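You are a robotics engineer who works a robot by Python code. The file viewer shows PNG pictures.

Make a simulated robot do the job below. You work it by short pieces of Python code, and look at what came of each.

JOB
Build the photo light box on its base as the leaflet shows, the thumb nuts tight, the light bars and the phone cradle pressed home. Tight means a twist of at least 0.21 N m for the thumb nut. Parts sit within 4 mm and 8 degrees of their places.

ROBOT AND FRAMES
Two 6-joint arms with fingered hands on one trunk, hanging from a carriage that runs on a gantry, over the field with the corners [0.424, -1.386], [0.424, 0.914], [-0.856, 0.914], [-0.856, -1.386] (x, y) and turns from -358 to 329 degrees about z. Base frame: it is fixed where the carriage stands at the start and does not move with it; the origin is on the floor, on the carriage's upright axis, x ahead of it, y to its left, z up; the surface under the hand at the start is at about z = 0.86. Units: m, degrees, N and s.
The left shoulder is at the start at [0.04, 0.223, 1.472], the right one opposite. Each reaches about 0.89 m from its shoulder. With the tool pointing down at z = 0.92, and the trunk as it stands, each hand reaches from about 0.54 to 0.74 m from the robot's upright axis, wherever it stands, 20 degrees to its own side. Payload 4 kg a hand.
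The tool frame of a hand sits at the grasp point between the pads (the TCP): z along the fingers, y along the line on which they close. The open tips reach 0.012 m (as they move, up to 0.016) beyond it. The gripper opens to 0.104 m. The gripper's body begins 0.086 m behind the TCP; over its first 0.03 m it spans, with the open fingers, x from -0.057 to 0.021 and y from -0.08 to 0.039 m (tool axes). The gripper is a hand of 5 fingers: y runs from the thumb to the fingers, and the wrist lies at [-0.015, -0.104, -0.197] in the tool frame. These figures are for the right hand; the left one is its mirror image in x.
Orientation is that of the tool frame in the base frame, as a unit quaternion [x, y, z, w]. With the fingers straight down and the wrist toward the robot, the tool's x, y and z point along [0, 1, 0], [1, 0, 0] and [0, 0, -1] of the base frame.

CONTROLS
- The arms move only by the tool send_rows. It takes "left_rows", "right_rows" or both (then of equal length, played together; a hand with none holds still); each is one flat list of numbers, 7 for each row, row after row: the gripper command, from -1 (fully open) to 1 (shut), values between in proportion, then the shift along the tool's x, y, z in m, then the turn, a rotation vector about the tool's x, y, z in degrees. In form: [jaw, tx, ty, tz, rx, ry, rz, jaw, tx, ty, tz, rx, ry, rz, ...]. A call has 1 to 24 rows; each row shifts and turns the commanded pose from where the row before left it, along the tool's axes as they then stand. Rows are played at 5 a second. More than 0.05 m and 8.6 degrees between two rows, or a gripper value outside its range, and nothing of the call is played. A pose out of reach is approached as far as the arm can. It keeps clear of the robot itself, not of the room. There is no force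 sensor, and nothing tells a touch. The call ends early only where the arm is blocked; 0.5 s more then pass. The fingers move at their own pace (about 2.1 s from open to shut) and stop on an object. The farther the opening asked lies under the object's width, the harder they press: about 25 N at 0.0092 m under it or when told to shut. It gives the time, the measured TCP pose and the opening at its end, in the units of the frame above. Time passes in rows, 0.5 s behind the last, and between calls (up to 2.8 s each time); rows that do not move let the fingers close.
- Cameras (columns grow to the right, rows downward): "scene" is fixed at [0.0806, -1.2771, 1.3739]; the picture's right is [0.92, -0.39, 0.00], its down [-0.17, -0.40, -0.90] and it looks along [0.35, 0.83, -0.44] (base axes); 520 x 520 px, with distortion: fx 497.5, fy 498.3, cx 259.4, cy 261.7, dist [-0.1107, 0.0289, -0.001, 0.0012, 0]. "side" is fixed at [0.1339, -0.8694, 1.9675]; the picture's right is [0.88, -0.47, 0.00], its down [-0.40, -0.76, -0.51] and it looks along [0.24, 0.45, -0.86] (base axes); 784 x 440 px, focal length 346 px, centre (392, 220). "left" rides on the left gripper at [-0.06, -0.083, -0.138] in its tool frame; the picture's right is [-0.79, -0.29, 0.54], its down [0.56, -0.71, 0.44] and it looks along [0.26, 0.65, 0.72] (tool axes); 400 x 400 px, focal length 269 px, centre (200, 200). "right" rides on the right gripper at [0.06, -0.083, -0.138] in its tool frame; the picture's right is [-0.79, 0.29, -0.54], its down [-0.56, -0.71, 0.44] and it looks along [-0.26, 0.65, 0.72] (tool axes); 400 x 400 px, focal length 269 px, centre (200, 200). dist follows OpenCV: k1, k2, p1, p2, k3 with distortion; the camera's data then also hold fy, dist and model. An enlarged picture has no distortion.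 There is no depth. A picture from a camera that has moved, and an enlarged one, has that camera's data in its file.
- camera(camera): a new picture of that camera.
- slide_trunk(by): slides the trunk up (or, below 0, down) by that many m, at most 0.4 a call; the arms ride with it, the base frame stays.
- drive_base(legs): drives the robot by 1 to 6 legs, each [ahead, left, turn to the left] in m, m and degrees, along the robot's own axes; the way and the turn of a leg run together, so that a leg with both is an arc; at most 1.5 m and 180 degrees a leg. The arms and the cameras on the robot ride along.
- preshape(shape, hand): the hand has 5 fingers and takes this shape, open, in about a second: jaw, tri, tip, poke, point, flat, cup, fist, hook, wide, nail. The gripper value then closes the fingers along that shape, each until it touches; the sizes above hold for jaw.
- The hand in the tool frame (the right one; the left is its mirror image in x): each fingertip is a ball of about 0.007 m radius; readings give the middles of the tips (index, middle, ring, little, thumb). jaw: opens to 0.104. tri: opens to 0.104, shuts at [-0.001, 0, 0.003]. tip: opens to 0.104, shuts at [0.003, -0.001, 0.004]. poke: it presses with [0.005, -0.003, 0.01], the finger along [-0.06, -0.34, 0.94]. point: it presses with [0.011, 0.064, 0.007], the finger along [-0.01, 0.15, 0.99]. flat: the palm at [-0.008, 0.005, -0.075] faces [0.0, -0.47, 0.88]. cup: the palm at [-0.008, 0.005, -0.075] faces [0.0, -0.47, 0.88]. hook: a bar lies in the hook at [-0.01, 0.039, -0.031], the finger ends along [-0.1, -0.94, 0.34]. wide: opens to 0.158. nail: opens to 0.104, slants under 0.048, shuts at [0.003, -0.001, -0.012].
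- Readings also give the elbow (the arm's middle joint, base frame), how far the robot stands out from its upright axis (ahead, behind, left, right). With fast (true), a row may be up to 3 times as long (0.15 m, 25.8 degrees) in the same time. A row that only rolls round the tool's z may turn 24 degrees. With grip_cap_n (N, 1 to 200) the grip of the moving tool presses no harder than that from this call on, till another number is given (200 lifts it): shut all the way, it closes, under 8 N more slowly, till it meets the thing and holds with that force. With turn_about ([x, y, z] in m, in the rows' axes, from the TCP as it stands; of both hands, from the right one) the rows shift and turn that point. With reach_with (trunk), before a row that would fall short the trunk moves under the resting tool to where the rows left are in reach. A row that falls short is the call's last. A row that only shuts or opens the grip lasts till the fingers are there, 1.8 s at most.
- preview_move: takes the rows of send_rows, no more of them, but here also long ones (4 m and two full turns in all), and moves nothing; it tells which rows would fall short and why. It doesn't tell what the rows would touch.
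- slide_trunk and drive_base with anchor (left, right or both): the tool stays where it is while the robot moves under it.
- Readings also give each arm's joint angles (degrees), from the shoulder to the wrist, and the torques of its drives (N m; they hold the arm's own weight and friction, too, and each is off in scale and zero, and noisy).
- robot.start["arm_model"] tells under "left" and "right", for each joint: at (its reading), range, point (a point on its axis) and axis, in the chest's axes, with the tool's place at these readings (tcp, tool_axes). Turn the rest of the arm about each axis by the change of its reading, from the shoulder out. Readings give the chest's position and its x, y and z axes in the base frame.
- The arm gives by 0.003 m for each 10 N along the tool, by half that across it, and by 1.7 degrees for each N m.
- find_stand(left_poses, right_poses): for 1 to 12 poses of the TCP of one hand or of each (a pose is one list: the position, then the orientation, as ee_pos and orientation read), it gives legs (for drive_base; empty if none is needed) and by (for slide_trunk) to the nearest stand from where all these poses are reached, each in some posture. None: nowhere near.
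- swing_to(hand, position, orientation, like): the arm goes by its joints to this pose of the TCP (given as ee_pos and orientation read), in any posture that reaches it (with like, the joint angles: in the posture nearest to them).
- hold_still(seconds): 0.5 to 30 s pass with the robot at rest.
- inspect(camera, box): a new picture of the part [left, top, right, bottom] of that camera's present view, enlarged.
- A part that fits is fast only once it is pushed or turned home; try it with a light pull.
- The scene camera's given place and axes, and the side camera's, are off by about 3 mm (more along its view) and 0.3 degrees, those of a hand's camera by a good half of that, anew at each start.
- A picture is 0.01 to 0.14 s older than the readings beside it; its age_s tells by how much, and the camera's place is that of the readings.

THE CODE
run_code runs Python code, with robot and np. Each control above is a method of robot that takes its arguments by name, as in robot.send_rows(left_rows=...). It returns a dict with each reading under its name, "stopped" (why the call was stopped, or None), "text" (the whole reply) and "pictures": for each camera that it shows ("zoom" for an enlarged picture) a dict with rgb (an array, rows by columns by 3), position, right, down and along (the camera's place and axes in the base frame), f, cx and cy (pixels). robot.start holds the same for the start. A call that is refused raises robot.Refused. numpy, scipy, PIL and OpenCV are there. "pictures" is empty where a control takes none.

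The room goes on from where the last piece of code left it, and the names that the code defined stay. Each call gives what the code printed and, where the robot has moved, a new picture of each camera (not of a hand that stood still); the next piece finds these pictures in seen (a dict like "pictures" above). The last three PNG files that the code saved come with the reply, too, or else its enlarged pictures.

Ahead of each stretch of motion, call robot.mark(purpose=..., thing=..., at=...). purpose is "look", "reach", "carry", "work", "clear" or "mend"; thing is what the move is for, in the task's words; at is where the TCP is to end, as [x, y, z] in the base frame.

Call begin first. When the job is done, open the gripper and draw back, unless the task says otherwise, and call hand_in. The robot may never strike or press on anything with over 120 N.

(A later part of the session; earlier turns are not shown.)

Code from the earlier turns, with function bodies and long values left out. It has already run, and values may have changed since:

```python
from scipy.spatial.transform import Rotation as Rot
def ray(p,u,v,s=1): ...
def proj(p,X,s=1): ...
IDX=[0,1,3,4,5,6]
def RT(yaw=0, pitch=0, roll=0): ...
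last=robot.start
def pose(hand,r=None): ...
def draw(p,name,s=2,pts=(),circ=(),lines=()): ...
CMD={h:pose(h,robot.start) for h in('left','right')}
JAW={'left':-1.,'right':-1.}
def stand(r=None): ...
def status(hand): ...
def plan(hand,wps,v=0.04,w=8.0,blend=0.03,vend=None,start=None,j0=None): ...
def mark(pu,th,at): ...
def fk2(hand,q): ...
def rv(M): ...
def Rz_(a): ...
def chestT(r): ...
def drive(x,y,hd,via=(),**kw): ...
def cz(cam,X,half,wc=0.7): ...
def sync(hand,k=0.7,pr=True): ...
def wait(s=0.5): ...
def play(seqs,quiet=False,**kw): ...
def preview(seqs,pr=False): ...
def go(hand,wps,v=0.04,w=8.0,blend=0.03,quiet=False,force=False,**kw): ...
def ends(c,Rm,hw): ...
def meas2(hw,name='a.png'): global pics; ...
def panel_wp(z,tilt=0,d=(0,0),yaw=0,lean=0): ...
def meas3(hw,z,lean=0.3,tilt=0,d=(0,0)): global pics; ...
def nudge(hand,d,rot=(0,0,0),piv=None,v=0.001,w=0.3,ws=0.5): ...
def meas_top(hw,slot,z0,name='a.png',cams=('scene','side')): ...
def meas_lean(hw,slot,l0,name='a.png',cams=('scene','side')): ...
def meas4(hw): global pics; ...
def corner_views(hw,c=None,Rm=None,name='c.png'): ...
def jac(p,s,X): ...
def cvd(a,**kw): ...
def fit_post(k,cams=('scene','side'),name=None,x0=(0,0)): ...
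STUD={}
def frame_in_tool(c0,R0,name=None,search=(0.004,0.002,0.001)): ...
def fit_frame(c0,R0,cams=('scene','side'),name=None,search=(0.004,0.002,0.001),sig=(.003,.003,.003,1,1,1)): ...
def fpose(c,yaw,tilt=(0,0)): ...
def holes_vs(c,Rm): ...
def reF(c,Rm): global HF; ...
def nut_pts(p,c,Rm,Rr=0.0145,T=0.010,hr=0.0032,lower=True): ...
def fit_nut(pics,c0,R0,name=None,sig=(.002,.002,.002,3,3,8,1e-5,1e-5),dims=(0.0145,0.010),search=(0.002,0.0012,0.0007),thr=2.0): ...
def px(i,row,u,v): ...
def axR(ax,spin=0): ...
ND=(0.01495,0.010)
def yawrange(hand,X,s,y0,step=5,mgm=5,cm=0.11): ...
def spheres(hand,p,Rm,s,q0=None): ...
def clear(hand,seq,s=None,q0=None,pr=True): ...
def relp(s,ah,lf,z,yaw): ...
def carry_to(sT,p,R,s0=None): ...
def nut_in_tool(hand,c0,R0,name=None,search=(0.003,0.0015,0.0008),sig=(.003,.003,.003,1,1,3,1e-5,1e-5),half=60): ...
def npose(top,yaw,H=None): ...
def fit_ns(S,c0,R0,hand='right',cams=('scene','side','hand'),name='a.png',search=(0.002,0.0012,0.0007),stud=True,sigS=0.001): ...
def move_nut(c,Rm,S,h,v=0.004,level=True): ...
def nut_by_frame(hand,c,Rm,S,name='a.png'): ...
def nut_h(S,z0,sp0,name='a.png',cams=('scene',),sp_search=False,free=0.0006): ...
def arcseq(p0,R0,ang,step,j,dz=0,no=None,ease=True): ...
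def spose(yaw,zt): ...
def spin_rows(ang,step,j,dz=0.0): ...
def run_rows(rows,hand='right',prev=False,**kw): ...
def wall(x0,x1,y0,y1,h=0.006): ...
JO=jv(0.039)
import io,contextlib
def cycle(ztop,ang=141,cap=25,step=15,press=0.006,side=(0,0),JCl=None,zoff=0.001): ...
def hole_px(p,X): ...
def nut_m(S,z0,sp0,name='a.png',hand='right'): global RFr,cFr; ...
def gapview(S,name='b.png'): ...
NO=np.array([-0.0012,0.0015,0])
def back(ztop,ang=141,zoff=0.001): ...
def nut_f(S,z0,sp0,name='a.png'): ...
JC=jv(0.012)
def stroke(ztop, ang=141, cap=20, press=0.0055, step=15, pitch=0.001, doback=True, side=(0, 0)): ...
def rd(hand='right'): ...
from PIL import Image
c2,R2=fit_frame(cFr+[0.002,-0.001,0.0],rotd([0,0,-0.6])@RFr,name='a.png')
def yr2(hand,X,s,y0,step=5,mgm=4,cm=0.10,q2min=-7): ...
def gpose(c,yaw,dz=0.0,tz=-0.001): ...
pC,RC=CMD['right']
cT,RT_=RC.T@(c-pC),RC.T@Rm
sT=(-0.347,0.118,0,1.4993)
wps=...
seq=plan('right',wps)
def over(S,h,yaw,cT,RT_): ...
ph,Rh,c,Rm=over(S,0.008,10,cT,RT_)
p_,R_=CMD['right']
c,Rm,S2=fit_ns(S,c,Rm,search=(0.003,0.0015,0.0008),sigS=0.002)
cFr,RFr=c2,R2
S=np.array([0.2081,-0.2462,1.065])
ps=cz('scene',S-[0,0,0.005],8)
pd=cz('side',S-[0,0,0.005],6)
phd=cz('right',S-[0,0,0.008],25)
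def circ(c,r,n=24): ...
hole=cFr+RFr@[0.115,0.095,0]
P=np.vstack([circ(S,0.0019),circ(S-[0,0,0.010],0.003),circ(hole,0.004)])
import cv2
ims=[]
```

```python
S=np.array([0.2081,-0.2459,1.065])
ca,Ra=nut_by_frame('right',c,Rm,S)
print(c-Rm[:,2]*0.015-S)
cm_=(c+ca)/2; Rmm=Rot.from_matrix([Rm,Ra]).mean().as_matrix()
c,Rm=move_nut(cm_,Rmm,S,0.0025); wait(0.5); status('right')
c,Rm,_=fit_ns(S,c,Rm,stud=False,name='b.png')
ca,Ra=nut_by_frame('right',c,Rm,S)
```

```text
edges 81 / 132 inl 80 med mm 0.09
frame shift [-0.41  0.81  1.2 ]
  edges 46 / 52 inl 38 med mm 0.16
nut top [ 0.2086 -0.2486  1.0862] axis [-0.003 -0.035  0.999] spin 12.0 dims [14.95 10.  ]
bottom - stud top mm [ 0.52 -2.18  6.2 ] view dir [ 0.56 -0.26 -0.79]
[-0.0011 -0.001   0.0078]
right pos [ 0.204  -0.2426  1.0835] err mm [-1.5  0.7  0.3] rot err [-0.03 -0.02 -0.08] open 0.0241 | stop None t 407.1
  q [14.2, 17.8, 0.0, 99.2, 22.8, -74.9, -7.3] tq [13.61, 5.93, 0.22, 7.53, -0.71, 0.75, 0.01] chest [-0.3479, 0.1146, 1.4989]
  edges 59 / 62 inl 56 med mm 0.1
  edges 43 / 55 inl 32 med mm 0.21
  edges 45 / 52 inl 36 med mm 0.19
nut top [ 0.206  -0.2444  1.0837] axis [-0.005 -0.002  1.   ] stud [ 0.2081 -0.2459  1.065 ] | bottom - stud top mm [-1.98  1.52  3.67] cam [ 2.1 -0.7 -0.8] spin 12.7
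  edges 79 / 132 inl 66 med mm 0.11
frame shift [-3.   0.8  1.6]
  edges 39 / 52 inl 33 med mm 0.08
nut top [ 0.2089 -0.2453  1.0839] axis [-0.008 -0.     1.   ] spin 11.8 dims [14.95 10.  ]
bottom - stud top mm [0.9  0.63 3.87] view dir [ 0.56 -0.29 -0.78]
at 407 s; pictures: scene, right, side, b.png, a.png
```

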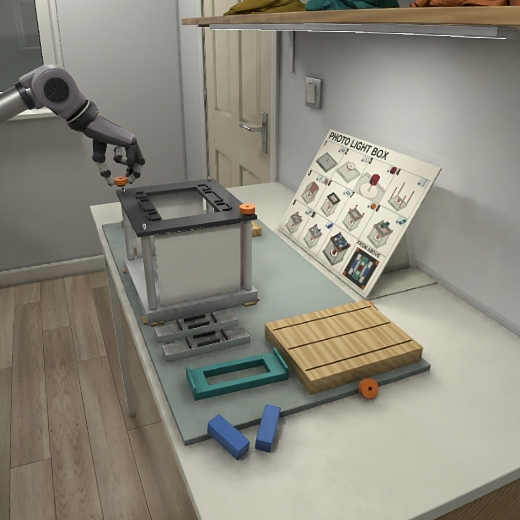

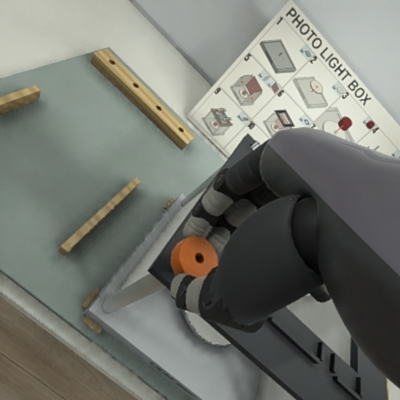

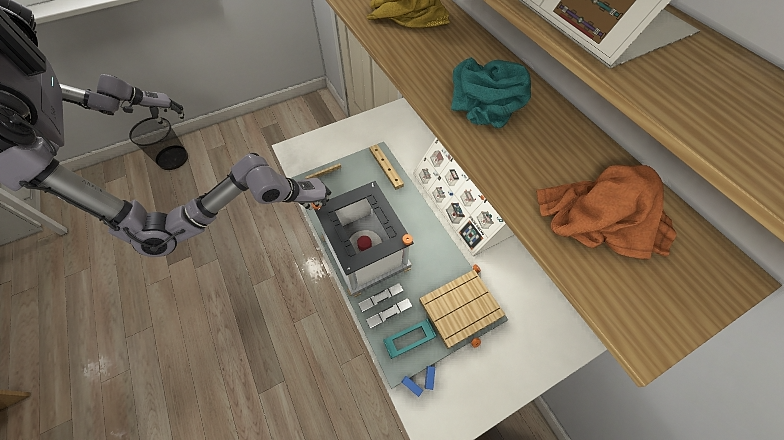

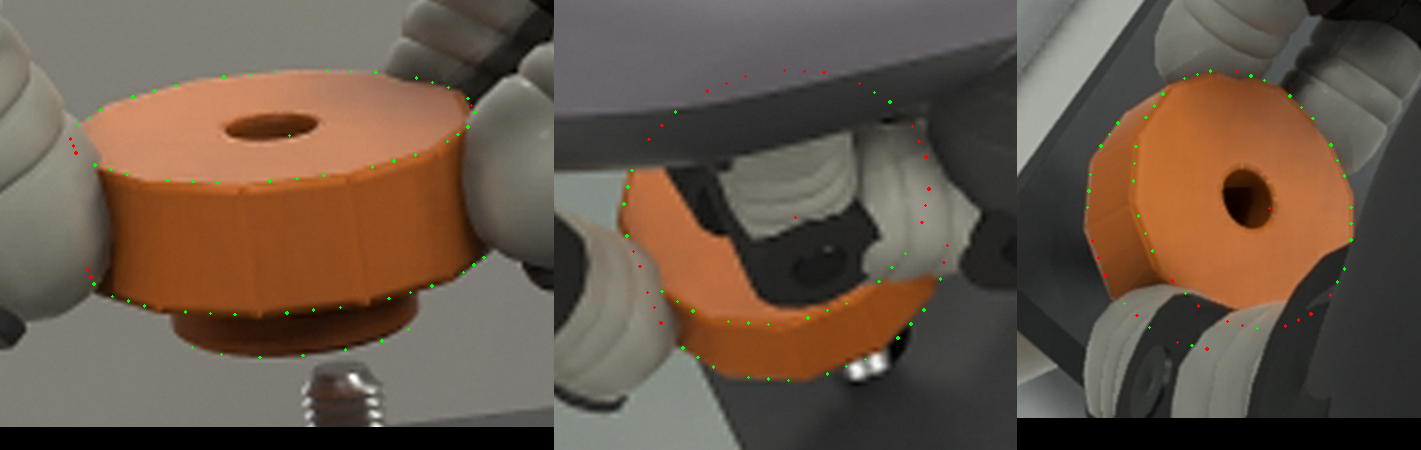

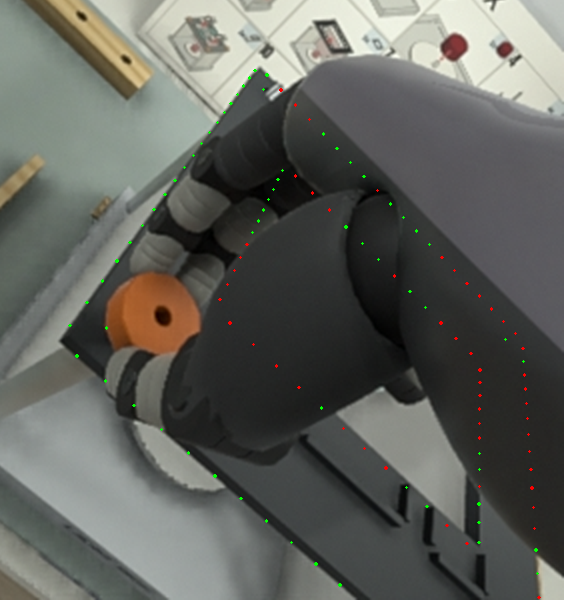

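```python
d=np.array([0.0023,-0.0011,-0.002]); nudge('right',d,v=0.002); status('right')
c,Rm,_=fit_ns(S,c+d,Rm,stud=False,name='b.png',cams=('scene','side'))
```

```text
right pos [ 0.2066 -0.243   1.0822] err mm [-1.2  1.4  1. ] rot err [ 0.06 -0.09 -0.08] open 0.0241 | stop None t 408.4
  q [14.6, 17.8, 0.0, 98.5, 22.9, -74.6, -7.6] tq [13.26, 5.94, 0.32, 7.65, -0.73, 0.73, 0.03] chest [-0.3479, 0.1146, 1.4989]
  edges 60 / 62 inl 56 med mm 0.08
  edges 42 / 55 inl 35 med mm 0.17
nut top [ 0.2084 -0.2452  1.0823] axis [-0.008 -0.002  1.   ] stud [ 0.2081 -0.2459  1.065 ] | bottom - stud top mm [0.45 0.7  2.28] cam [0. 0. 0.] spin 12.5
at 408 s; pictures: scene, side, b.png
```

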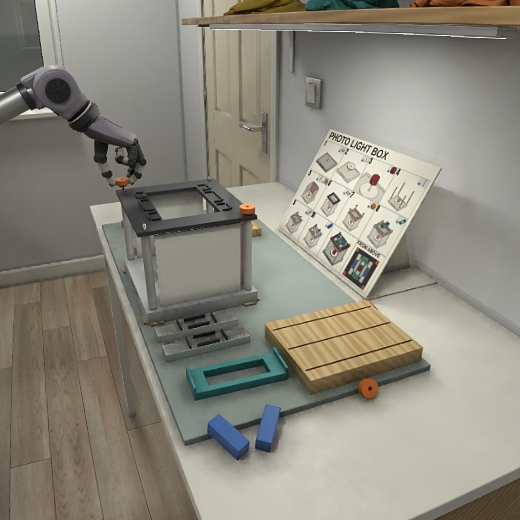

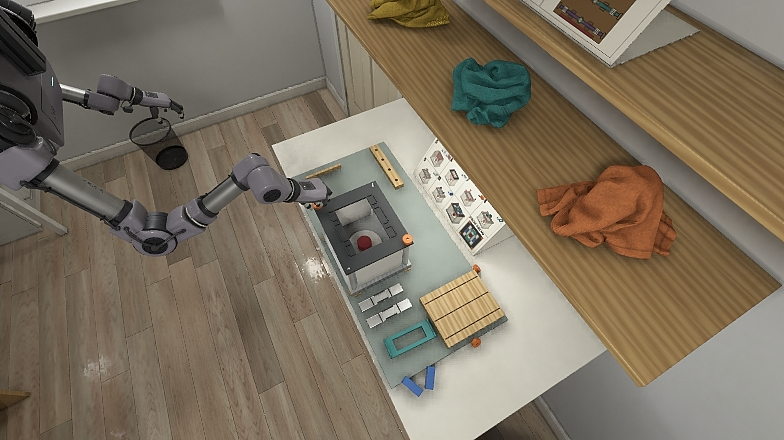

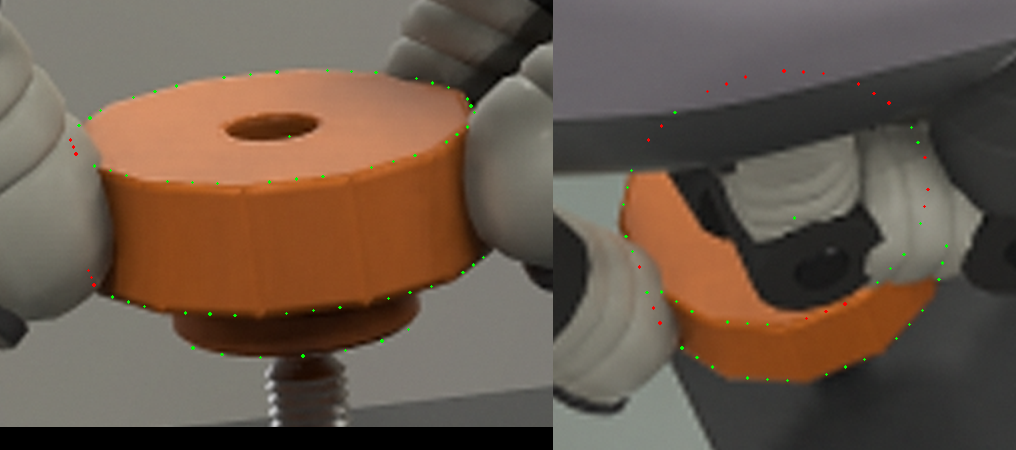

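```python
d=np.array([-0.0002,-0.0004,-0.0092]); nudge('right',d,v=0.002); status('right')
c,Rm,_=fit_ns(S,c+d+[0,0,0.0008],Rm,stud=False,name='b.png',cams=('scene','side'))
print('gap',(c[2]-1.070)*1e3); p_,R_=pose('right'); print('nut in tool',np.round(R_.T@(c-p_)*1e3,1), 'cmd',np.round(CMD['right'][1].T@(c-CMD['right'][0])*1e3,1), np.degrees(rv(CMD['right'][1]@RT(10).T)))
```

```text
right pos [ 0.2073 -0.2432  1.0749] err mm [-0.3  1.6  2.9] rot err [-0.1  -0.11 -0.08] open 0.0241 | stop None t 410.3
  q [14.3, 17.4, 0.0, 97.3, 22.6, -73.3, -8.2] tq [12.2, 5.65, 0.2, 6.81, -0.61, 0.5, 0.0] chest [-0.3478, 0.1145, 1.4989]
  edges 60 / 62 inl 56 med mm 0.06
  edges 44 / 55 inl 39 med mm 0.19
nut top [ 0.2088 -0.2453  1.074 ] axis [-0.     0.008  1.   ] stud [ 0.2081 -0.2459  1.065 ] | bottom - stud top mm [ 0.73  0.47 -6.02] cam [0. 0. 0.] spin 12.1
gap 3.975902129530917
nut in tool [-2.3  1.1  1. ] cmd [-0.8  1.2 -1.9] [-0.5895 -1.2548  0.056 ]
at 410 s; pictures: scene, right, side, b.png
```

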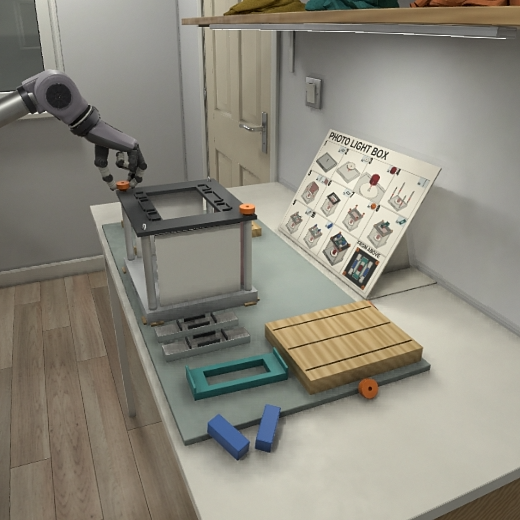

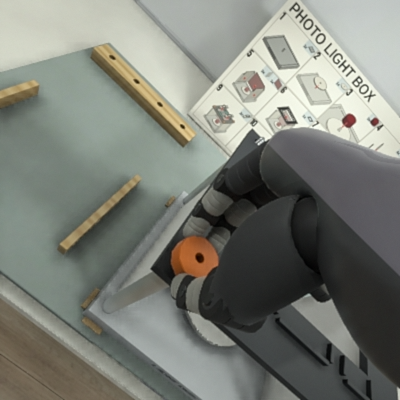

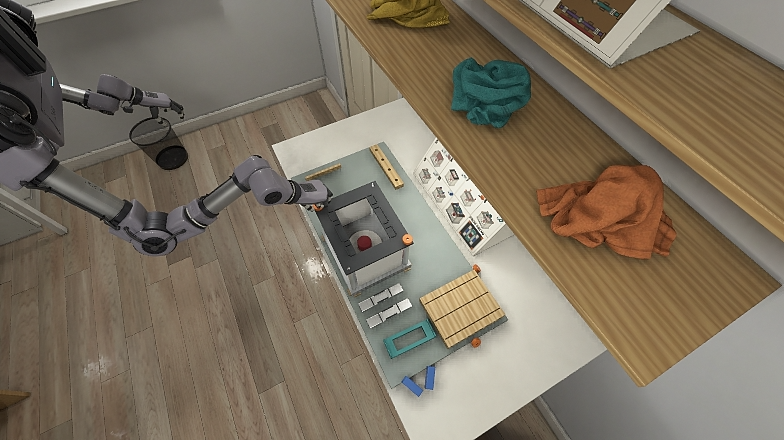

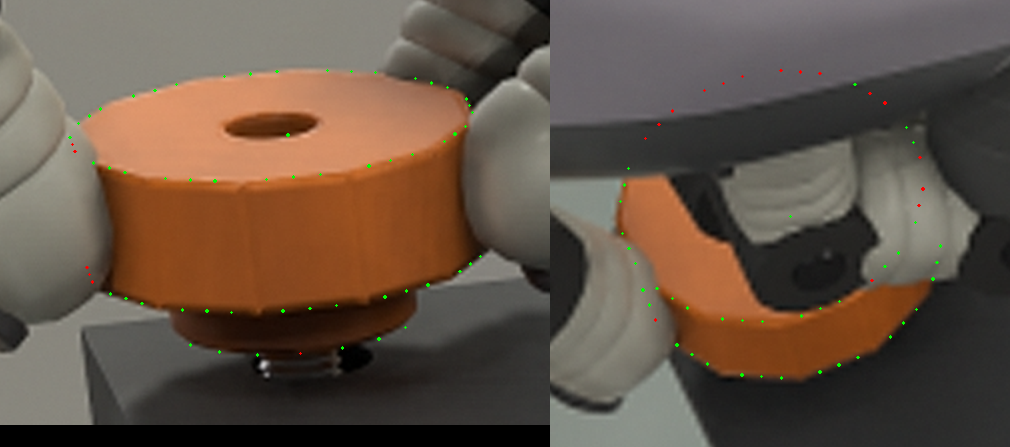

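```python
p,R=CMD['right']; PV=p+R@NO; print(PV)
up=np.degrees(rv(R.T@RT(10))); print(up)
rows=[[JC,*(R.T@[0,0,-0.0047]),*up]]+spin_rows(-125,17.5,JC)
print(run_rows(rows+spin_rows(210,22,JO),prev=True)[:500])
clear('right',[(PV-RT(y)@NO,RT(y)) for y in list(range(10,-116,-5))+list(range(-115,96,5))],q0=np.array(last['right_joint angles']))
```

```text
[ 0.2093 -0.2457  1.0721]
[1.1333 0.7984 0.056 ]
every row is in reach
right fingertips at the last pose, as now bent (base frame): [[0.199, -0.229, 1.065], [0.216, -0.228, 1.064], [0.235, -0.248, 1.133], [0.251, -0.25, 1.139], [0.209, -0.265, 1.066]]
  clear {'box': (19, 'kn')} mg 7 cond 0.18 e 0.0 q [  44   20   54   51 -108  -98]
at 410 s; pictures: scene, side
```

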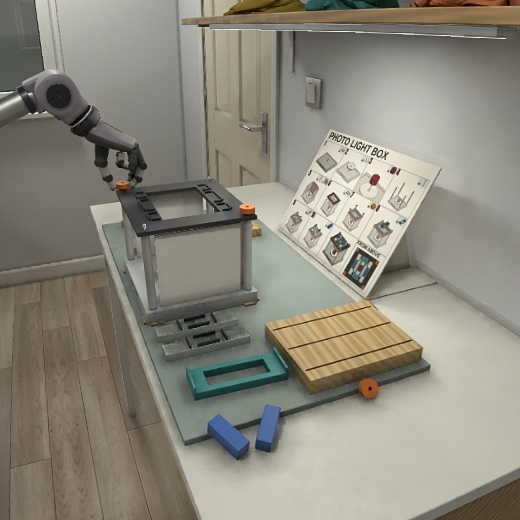

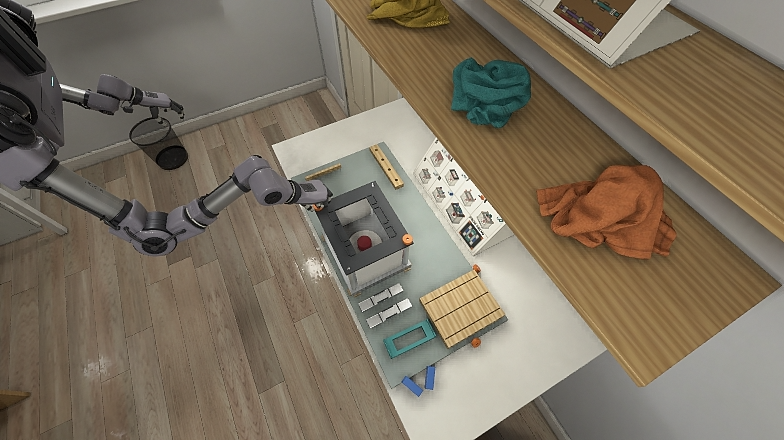

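```python
mark('work','thumb nut',CMD['right'][0])
PV=np.array([0.2088,-0.2460,0])
p,R=CMD['right']; dd=np.array([PV[0],PV[1],0])-(p+R@NO)*[1,1,0]+[0,0,-0.0047]
rows=[[JC,0,0,0,0,0,0],[JC,*(R.T@dd),*up]]+spin_rows(-125,17.5,JC,dz=-0.0003)
run_rows(rows,grip_cap_n=20); rd()
run_rows(back(1.0737,210)); wait(0.5); rd()
sync('right',0.0)
c,sp=nut_f(S,1.0737,7)
```

```text
yaw -115.0 open 0.0239 tq [14.65, 0.36, 0.2, 4.92, -0.14, -0.11, -0.06] err [-0.8 -0.9  4.7] rot [-0.22  0.05 -0.18]
yaw 95.0 open 0.0405 tq [19.35, 5.35, 0.28, 7.0, -0.04, -0.17, 0.04] err [-0.3  0.6  1.4] rot [-0.11 -0.   -0.07]
sync right [[-0.3, 0.6, 1.4], [1.1, -0.0, 2.2], [-0.6, 0.1, 1.5]] [-0.09  0.03 -0.09]
inl 47 29 False False nut [ 0.2081 -0.2463  1.0741] gap mm 4.11 spin 5.0 tilt [-1.1  2.1]
at 418 s; pictures: scene, right, side, a.png
```

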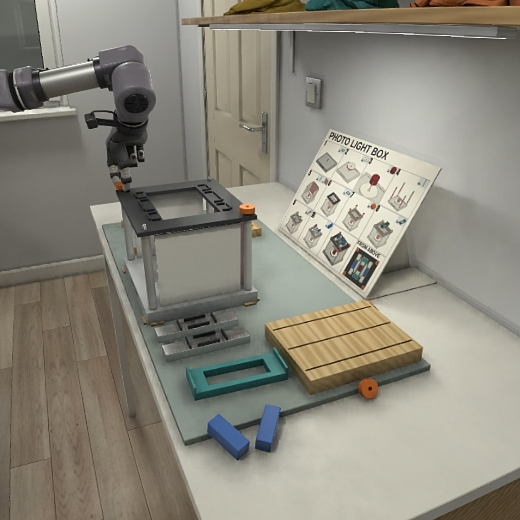

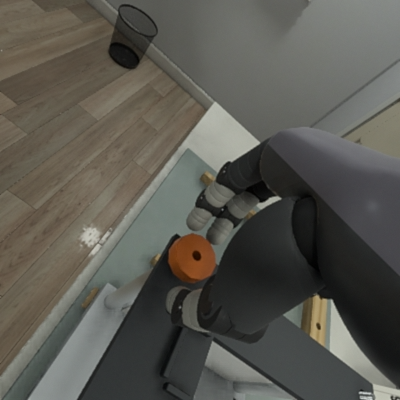

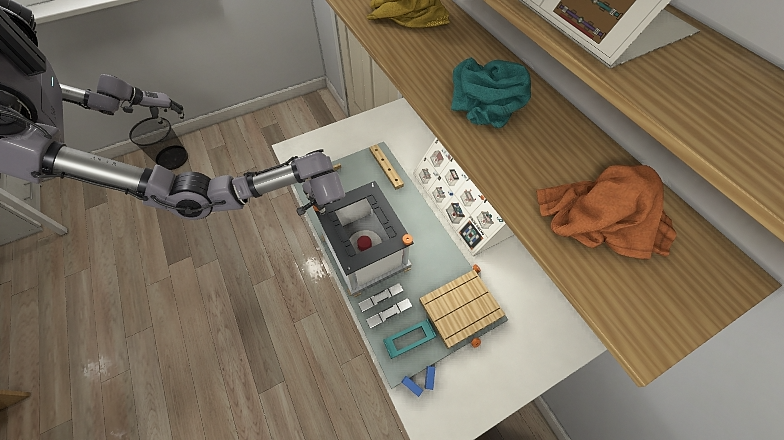

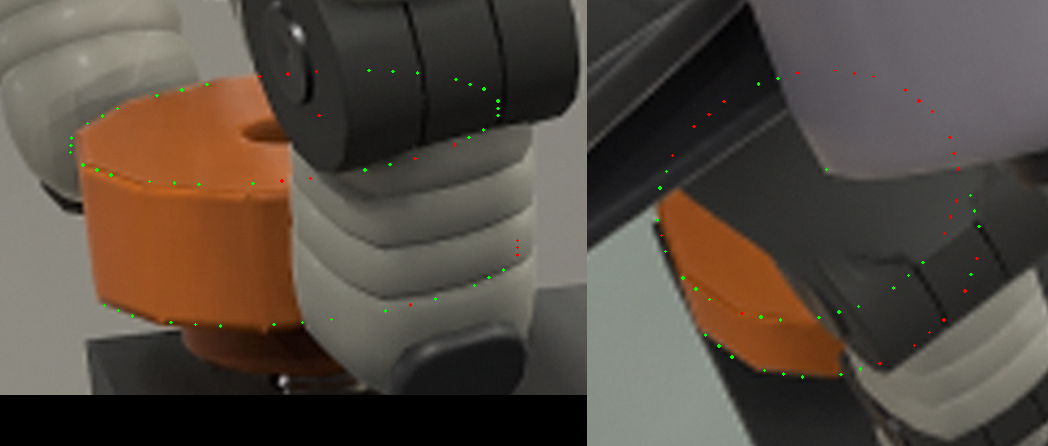

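```python
def recentre(ztop,zoff=0.001):
    p,R=CMD['right']; return R.T@(np.array([PV[0],PV[1],ztop-zoff])-(p+R@NO))
def stroke2(ztop,ang=210,cap=20,press=0.0055,step=17.5,k=0.6,zoff=0.001):
    sync('right',k,pr=False)
    p,R=CMD['right']; d=recentre(ztop,zoff); d1=R.T@np.array([0,0,-press]); up=np.degrees(rv(R.T@RT(np.degrees(np.arctan2(R[1,1],R[0,1])))))
    rows=[[JO,*d,*up],[JC,0,0,0,0,0,0],[JC,*d1,0,0,0]]+spin_rows(-ang,step,JC,dz=-0.001*ang/360)
    run_rows(rows,grip_cap_n=cap); print(np.round(d*1e3,1),end=' '); rd()
    return ztop-0.001*ang/360
z=1.0738
z=stroke2(z); run_rows(back(z,210))
z=stroke2(z); run_rows(back(z,125)); wait(0.5); rd()
c,sp=nut_f(S,z,7)
```

```text
[ 0.  -0.1  0.9] yaw -115.1 open 0.0231 tq [15.85, 0.53, 0.07, 4.72, -0.2, -0.01, -0.04] err [-0.  -0.3  4.5] rot [-0.1  -0.45  0.1 ]
[-0.  -0.1  0.9] yaw -114.9 open 0.0207 tq [15.94, 0.03, 0.19, 4.73, -0.04, -0.14, -0.09] err [ 0.3 -0.2  4.6] rot [-0.22  0.05 -0.08]
yaw 10.1 open 0.0394 tq [14.1, 6.31, 0.29, 7.44, -0.67, 0.69, 0.03] err [-0.4 -0.6  2.4] rot [-0.09  0.07 -0.05]
inl 55 38 True False nut [ 0.2084 -0.2461  1.0726] gap mm 2.59 spin 17.6 tilt [-0.   0.3]
at 434 s; pictures: scene, right, side, a.png
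```

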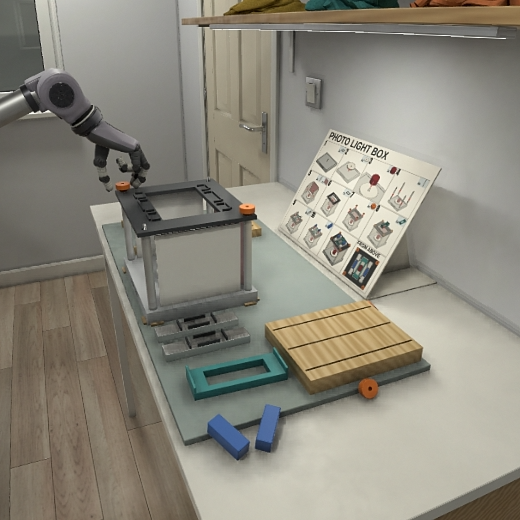

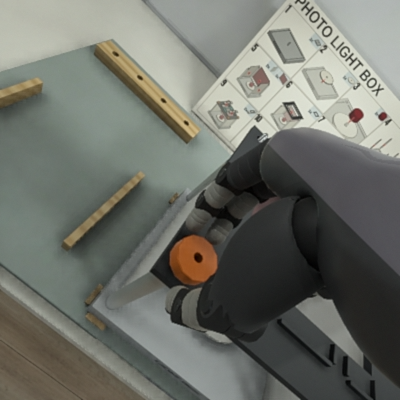

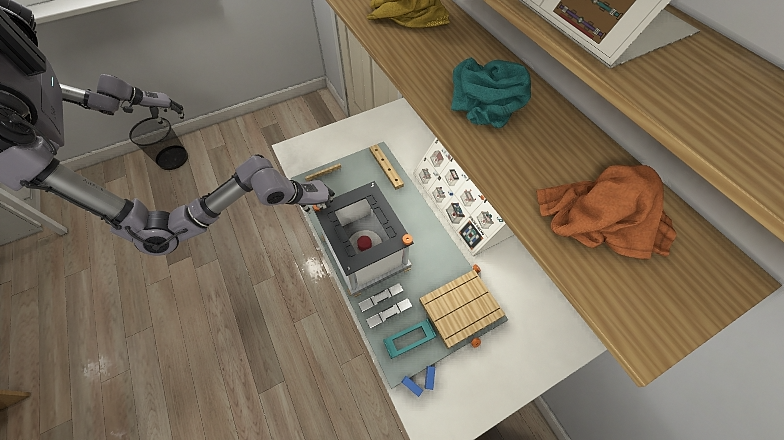

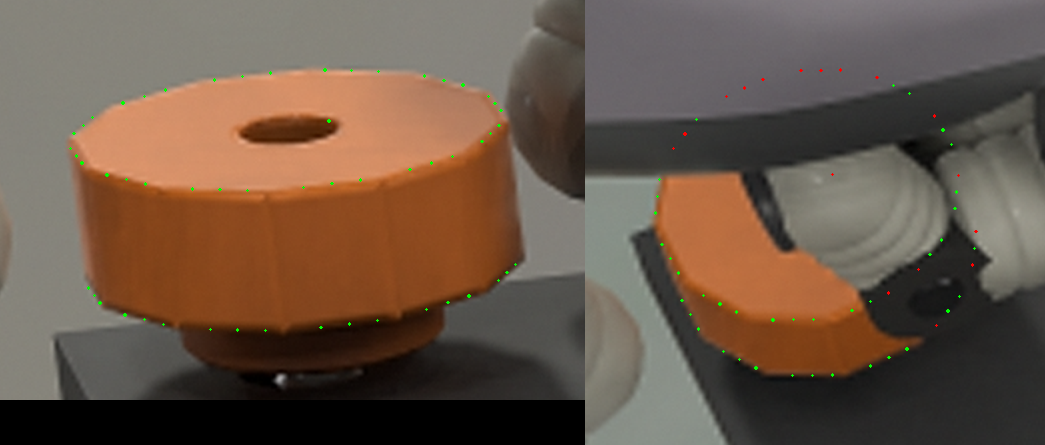

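```python
z=1.0726
run_rows(spin_rows(85,22,JO))
for i in range(4):
    z=stroke2(z,zoff=0.0005 if i>=2 else 0.001); run_rows(back(z,210 if i<3 else 125,zoff=0.0005 if i>=1 else 0.001))
wait(0.5); rd()
c,sp=nut_f(S,z,17)
```

```text
[-0.1  0.3  0.5] yaw -114.9 open 0.0213 tq [16.91, 0.92, 0.27, 5.14, -0.46, -0.02, -0.03] err [ 0.6 -0.9  5.8] rot [-0.22  0.05 -0.03]
[-0.1 -0.4  0.2] yaw -115.0 open 0.0213 tq [17.11, -0.31, 0.2, 5.31, -0.45, -0.15, -0.04] err [1.1 0.4 6. ] rot [-0.63 -0.21 -0.11]
[-0.6  0.3  0.7] yaw -115.0 open 0.0194 tq [16.35, 0.82, 0.32, 4.86, -0.22, 0.07, -0.01] err [ 1.4 -0.5  3.8] rot [-0.14 -0.09 -0.21]
[ 0.5 -0.2  0.8] yaw -114.8 open 0.0214 tq [17.55, 0.08, 0.22, 5.56, -0.4, -0.03, -0.02] err [ 0.9 -0.1  3.5] rot [-0.31  0.19 -0.35]
yaw 10.2 open 0.0409 tq [14.05, 6.1, 0.3, 7.49, -0.67, 0.68, 0.03] err [0.2 1.3 0.6] rot [-0.35  0.29 -0.19]
inl 54 38 True False nut [ 0.2092 -0.2455  1.0704] gap mm 0.42 spin 19.1 tilt [0.2 0.5]
at 468 s; pictures: scene, side, a.png
```

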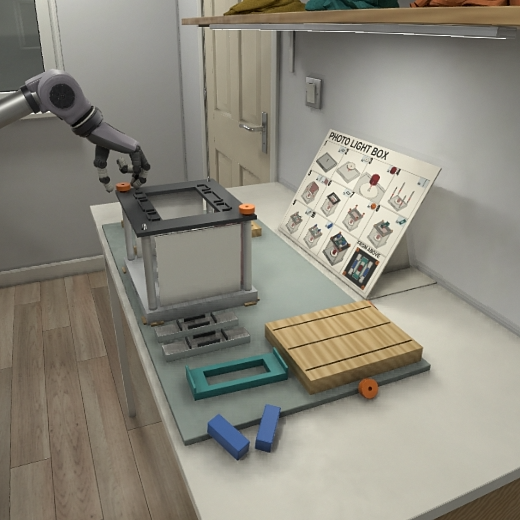

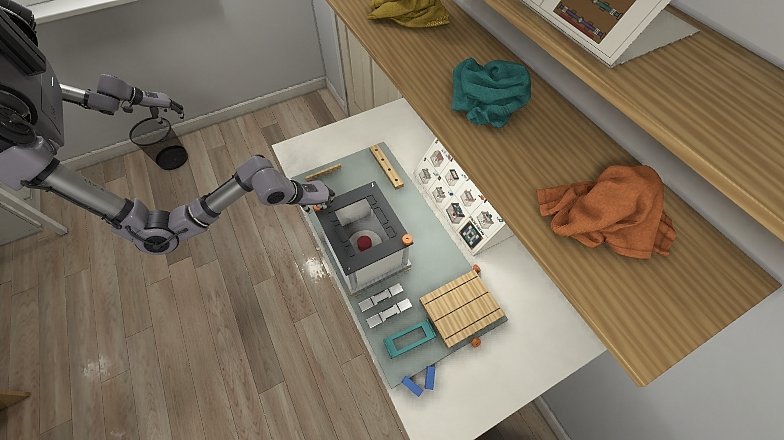

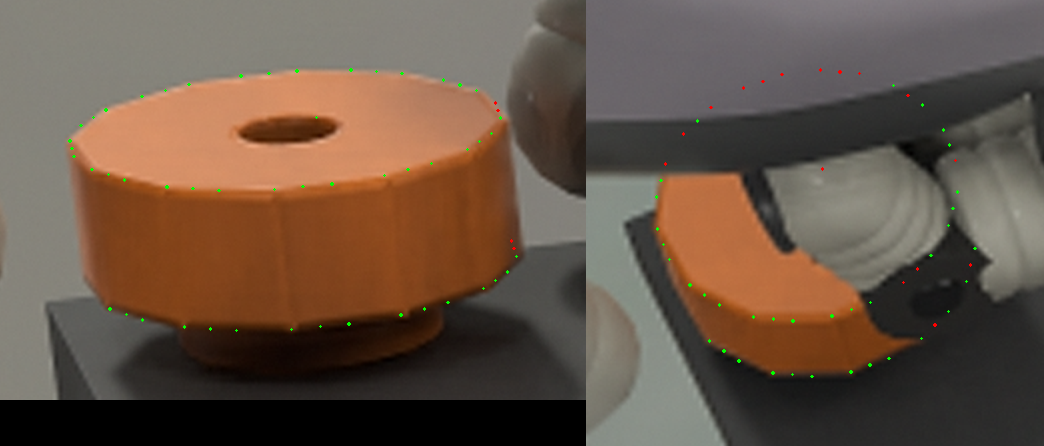

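```python
def spin_in_hand(c,sp,name='a.png'):
    # nut's turn (mod 30) from the scene camera and from the hand camera
    out=[]
    for cam in('scene','right'):
        p=cz(cam,c-[0,0,0.005],{'scene':14,'right':60}[cam],0.7); best=None
        c0=c
        if cam=='right':
            p_,R_=CMD['right']; c0=p_+R_@(NO+[0,0,-0.005]); 
            try:
                h=hole_px(p,c0)
                if h:
                    o,dv=ray(p,*h,1); c0=o+dv*((c0-o)@dv)
            except Exception as e: pass
        for s1 in(sp,sp+10,sp+20):
            with contextlib.redirect_stdout(io.StringIO()) as o:
                cc,Rm=fit_nut([p],c0,Rz_(s1),sig=(.002,.002,.002,1,1,5,1e-5,1e-5),dims=ND,search=(0.0015,0.001,0.0006),name=None)
            w=o.getvalue().split(); sc=int(w[5])-30*float(w[8])
            if best is None or sc>best[0]: best=(sc,np.degrees(np.arctan2(Rm[1,0],Rm[0,0]))%30,w[5],w[8])
        out.append(best)
    R=CMD['right'][1]; yaw=np.degrees(np.arctan2(R[1,1],R[0,1]))
    print('   spin scene %.1f (%s) hand %.1f (%s) | minus yaw: %.1f %.1f'%(out[0][1],out[0][2],out[1][1],out[1][2],(out[0][1]-yaw)%30,(out[1][1]-yaw)%30))
    return out[1][1]
run_rows(spin_rows(85,22,JO))
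stroke2(1.0704,ang=85,zoff=0.0005); sp=spin_in_hand(c,sp)
for i in range(2):
    run_rows(spin_rows(-20,10,JC)); t=rd(); sp=spin_in_hand(c,sp)
    if abs(t)>0.25: break
```

```text
[0.6 0.  1.1] yaw 10.0 open 0.0214 tq [9.79, 6.1, 0.21, 4.1, -1.02, 0.38, -0.11] err [0.3 0.3 5.1] rot [-0.16 -0.01  0.18]
   spin scene 2.6 (51) hand 27.6 (43) | minus yaw: 22.6 17.6
yaw -10.0 open 0.0212 tq [10.75, 3.51, 0.27, 4.54, -0.81, 0.19, 0.03] err [-0.1  0.2  4.6] rot [ 0.07 -0.09  0.22]
   spin scene 11.7 (51) hand 10.9 (42) | minus yaw: 21.7 20.9
yaw -30.0 open 0.0208 tq [10.91, 2.13, 0.33, 4.74, -0.79, 0.0, 0.08] err [-0.4 -0.1  4.6] rot [ 0.11 -0.2   0.55]
   spin scene 22.3 (52) hand 19.5 (44) | minus yaw: 22.3 19.5
at 475 s; pictures: scene, right, side, 1223_zoom.png, 1225_zoom.png, 1227_zoom.png
```

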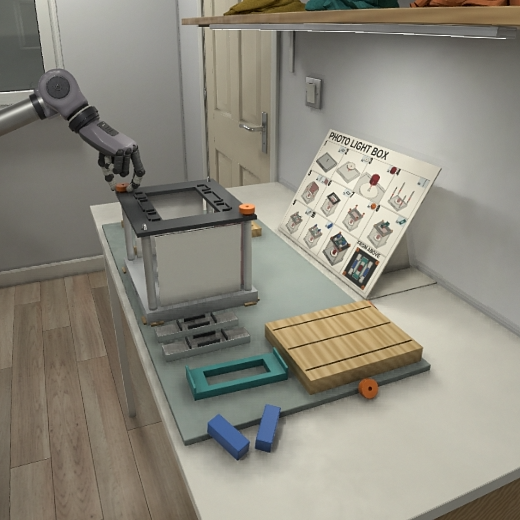

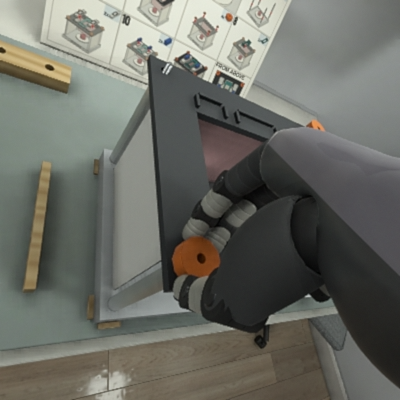

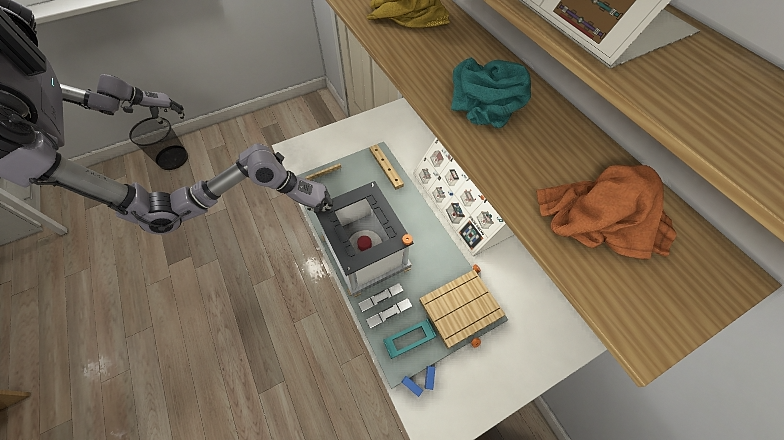

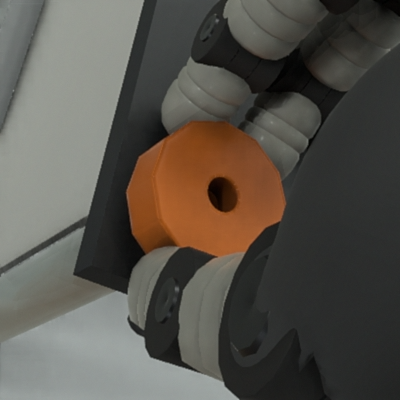

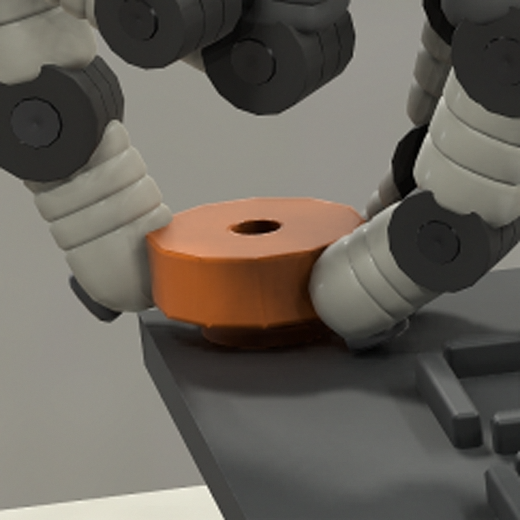

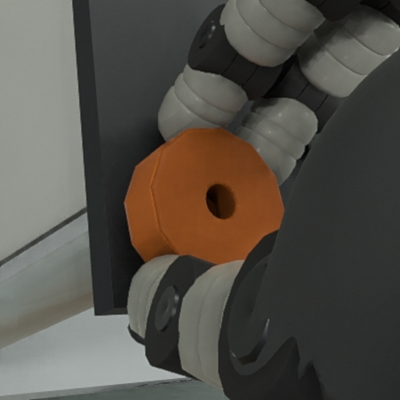

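```python
def fr_chk():
    with contextlib.redirect_stdout(io.StringIO()): c_,R_=fit_frame(cFr,RFr)
    print('   frame',np.round(c_,4),'tilt',np.round(np.degrees(R_[:2,2]),2),'yaw',round(np.degrees(np.arctan2(R_[1,0],R_[0,0])),2)); return c_,R_
fr_chk()
for i in range(2):
    run_rows(spin_rows(-12,6,JC)); t=rd(); sp=spin_in_hand(c,sp); fr_chk()
    if abs(t)>0.25: break
p=cz('scene',c-[0,0,0.005],14); draw(p,'a.png',1.5)
```

```text
frame [ 0.3026 -0.3601  1.0549] tilt [-0.11  0.05] yaw 89.74
yaw -42.0 open 0.0208 tq [11.09, 1.19, 0.18, 4.84, -0.68, -0.02, 0.18] err [0.2 1.2 4.3] rot [-0.06 -0.15  0.56]
   spin scene 12.2 (47) hand 8.8 (42) | minus yaw: 24.2 20.9
   frame [ 0.3025 -0.3601  1.0549] tilt [-0.12  0.06] yaw 89.69
yaw -54.0 open 0.0208 tq [11.88, 1.35, 0.26, 4.71, -0.77, -0.1, 0.19] err [0.2 0.9 4.2] rot [-0.51  0.08  0.51]
   spin scene 1.1 (40) hand 27.6 (43) | minus yaw: 25.2 21.7
   frame [ 0.3024 -0.3602  1.0549] tilt [-0.1   0.05] yaw 89.72
at 477 s; pictures: scene, right, side, a.png
```

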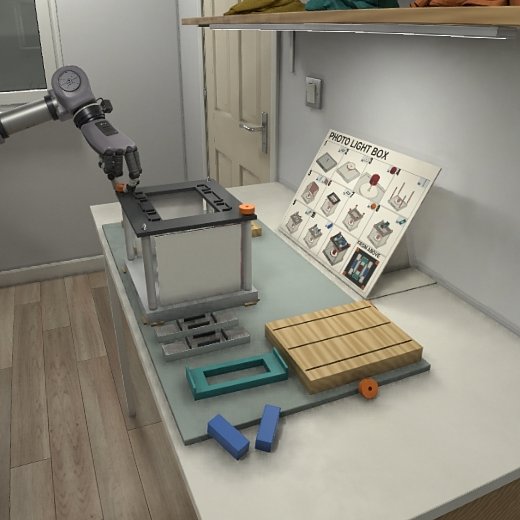

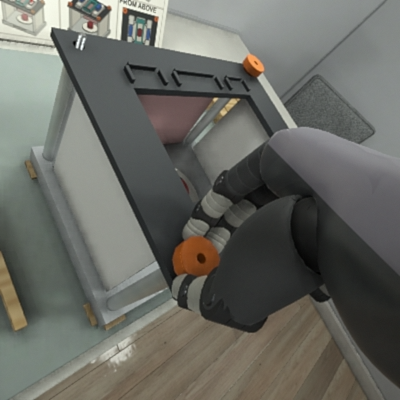

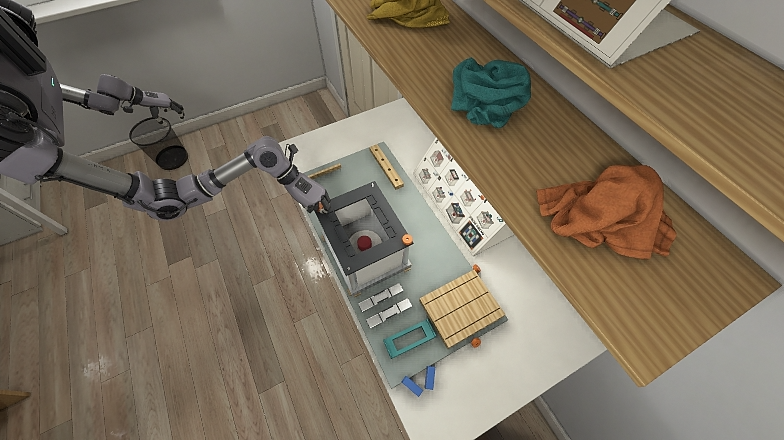

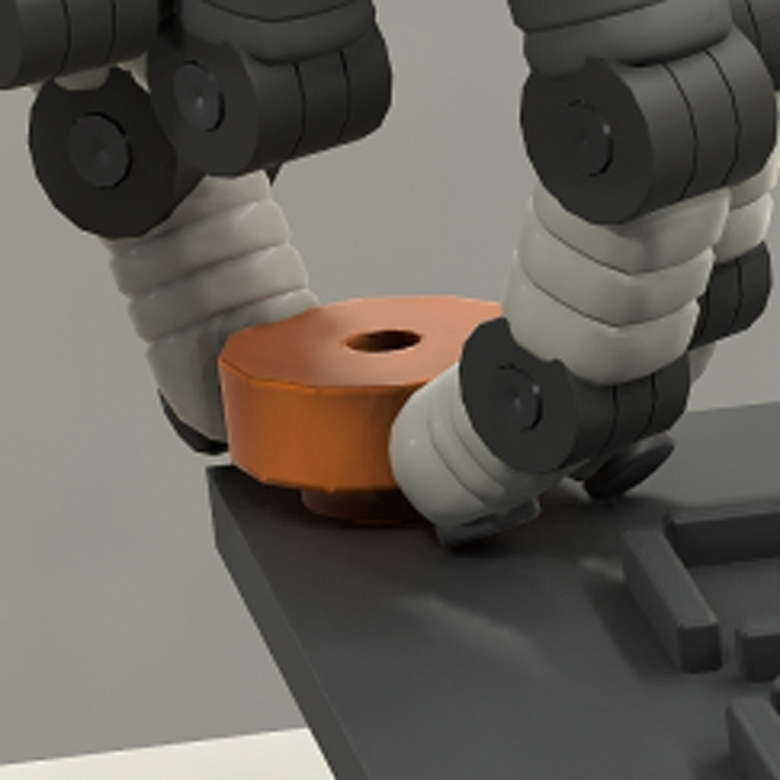

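```python
run_rows([[JC,0,0,-0.002,0,0,0],[JC,0,0,-0.002,0,0,0]]+spin_rows(-12,6,JC)); t=rd(); sp=spin_in_hand(c,sp); fr_chk()
ts=[]
for i in range(3):
    r=robot.camera(camera='scene'); ts.append([k for k in r if 'torque' in k])
print(ts[0])
p=cz('scene',c-[0,0,0.005],14); draw(p,'a.png',1.5)
```

```text
yaw -66.0 open 0.02 tq [13.46, 0.61, 0.3, 6.54, -1.28, -0.62, -0.01] err [ 0.3 -0.3  0.2] rot [-0.18 -0.27  0.16]
   spin scene 21.7 (48) hand 16.6 (33) | minus yaw: 27.8 22.7
   frame [ 0.3014 -0.3599  1.0552] tilt [-0.29  0.05] yaw 89.91
[]
at 478 s; pictures: scene, right, side, a.png
```

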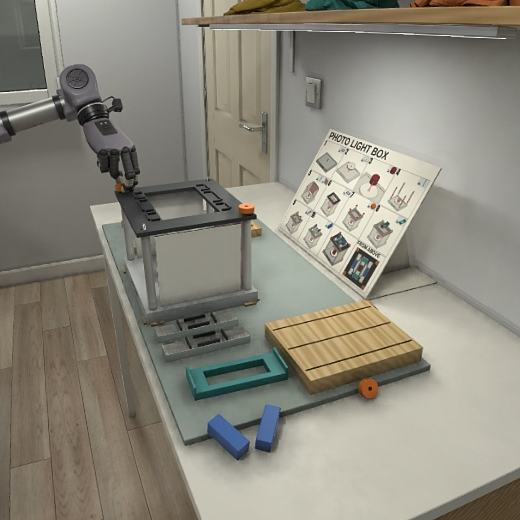

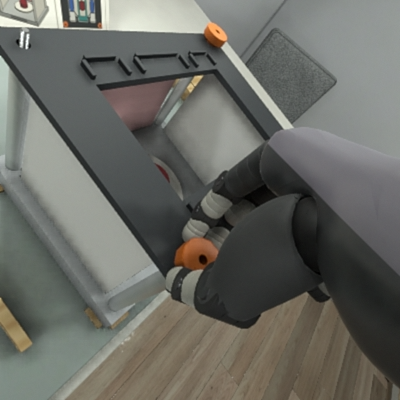

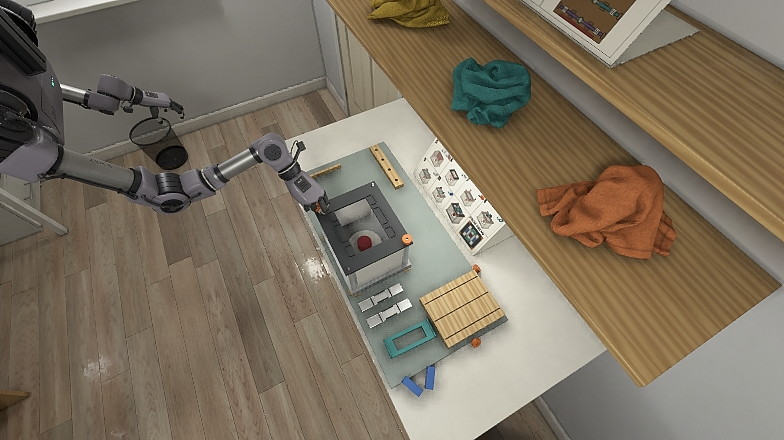

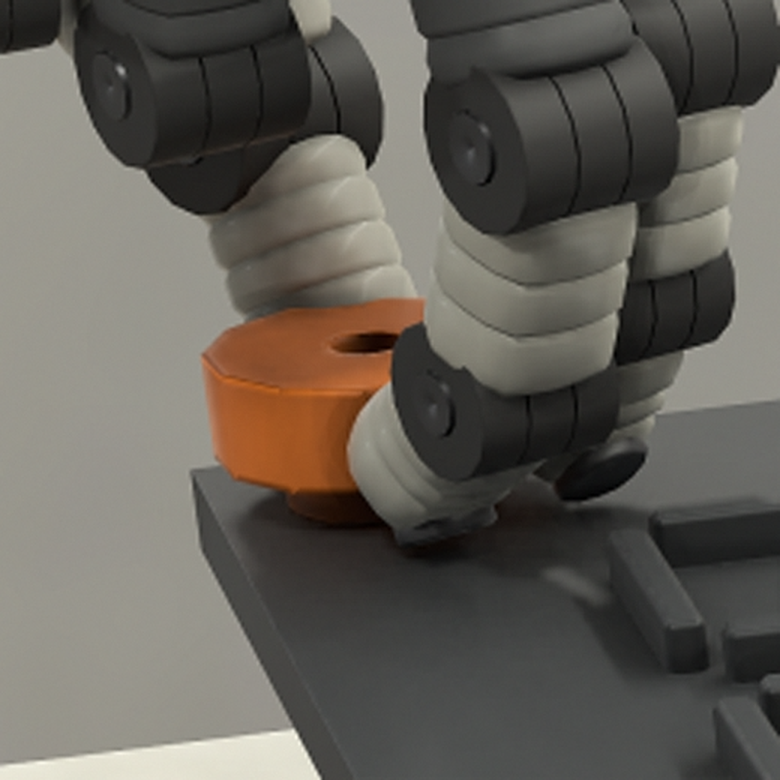

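```python
def tqavg(n=4,hand='right'):
    T=[]
    for i in range(n): wait(0.5); T.append(last[hand+'_joint torques'])
    return np.mean(T,0)
def wrench(dT,X,hand='right',q=None,sig=(0.35,0.35,0.25,0.06,0.06,0.02)):
    q=np.array(last[hand+'_joint angles']) if q is None else q; a,b,pts,axs=fk2(hand,q); c_,M=chestT(last)
    pts=pts@M.T+c_; axs=axs@M.T; J=np.vstack([np.cross(axs,np.array(X)-pts).T,axs.T])[:,IDX]
    A=np.linalg.inv(J.T); w=A@np.array(dT)[IDX]; sd=np.sqrt((A**2)@np.array(sig)**2)
    print('force on thing N',np.round(w[:3],1),'moment N m',np.round(w[3:],2),'| sd',np.round(sd,2)); return w
T1=tqavg(); run_rows([[JO,0,0,0,0,0,0]]); T0=tqavg()
print(np.round(T1,2),np.round(T0,2)); w=wrench(T1-T0,c-[0,0,0.005]); fr_chk(); rd()
c,sp=nut_f(S,1.070,21)
```

```text
[13.8   0.96  0.19  6.4  -1.33 -0.56 -0.04] [15.73  1.04  0.26  7.61 -1.38  0.32  0.02]
force on thing N [-1.3  0.4 -1.8] moment N m [-0.16  0.41 -0.33] | sd [1.51 0.83 0.64 0.18 0.29 0.16]
   frame [ 0.3021 -0.3597  1.0549] tilt [-0.1   0.04] yaw 89.92
yaw -66.0 open 0.0405 tq [15.68, 1.0, 0.24, 7.63, -1.39, 0.32, 0.0] err [-1.2  0.6 -0.4] rot [-0.25  0.06  0.05]
inl 39 26 False False nut [ 0.2078 -0.2462  1.0698] gap mm -0.16 spin 23.2 tilt [1.  0.6]
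at 484 s; pictures: scene, right, side, a.png
```

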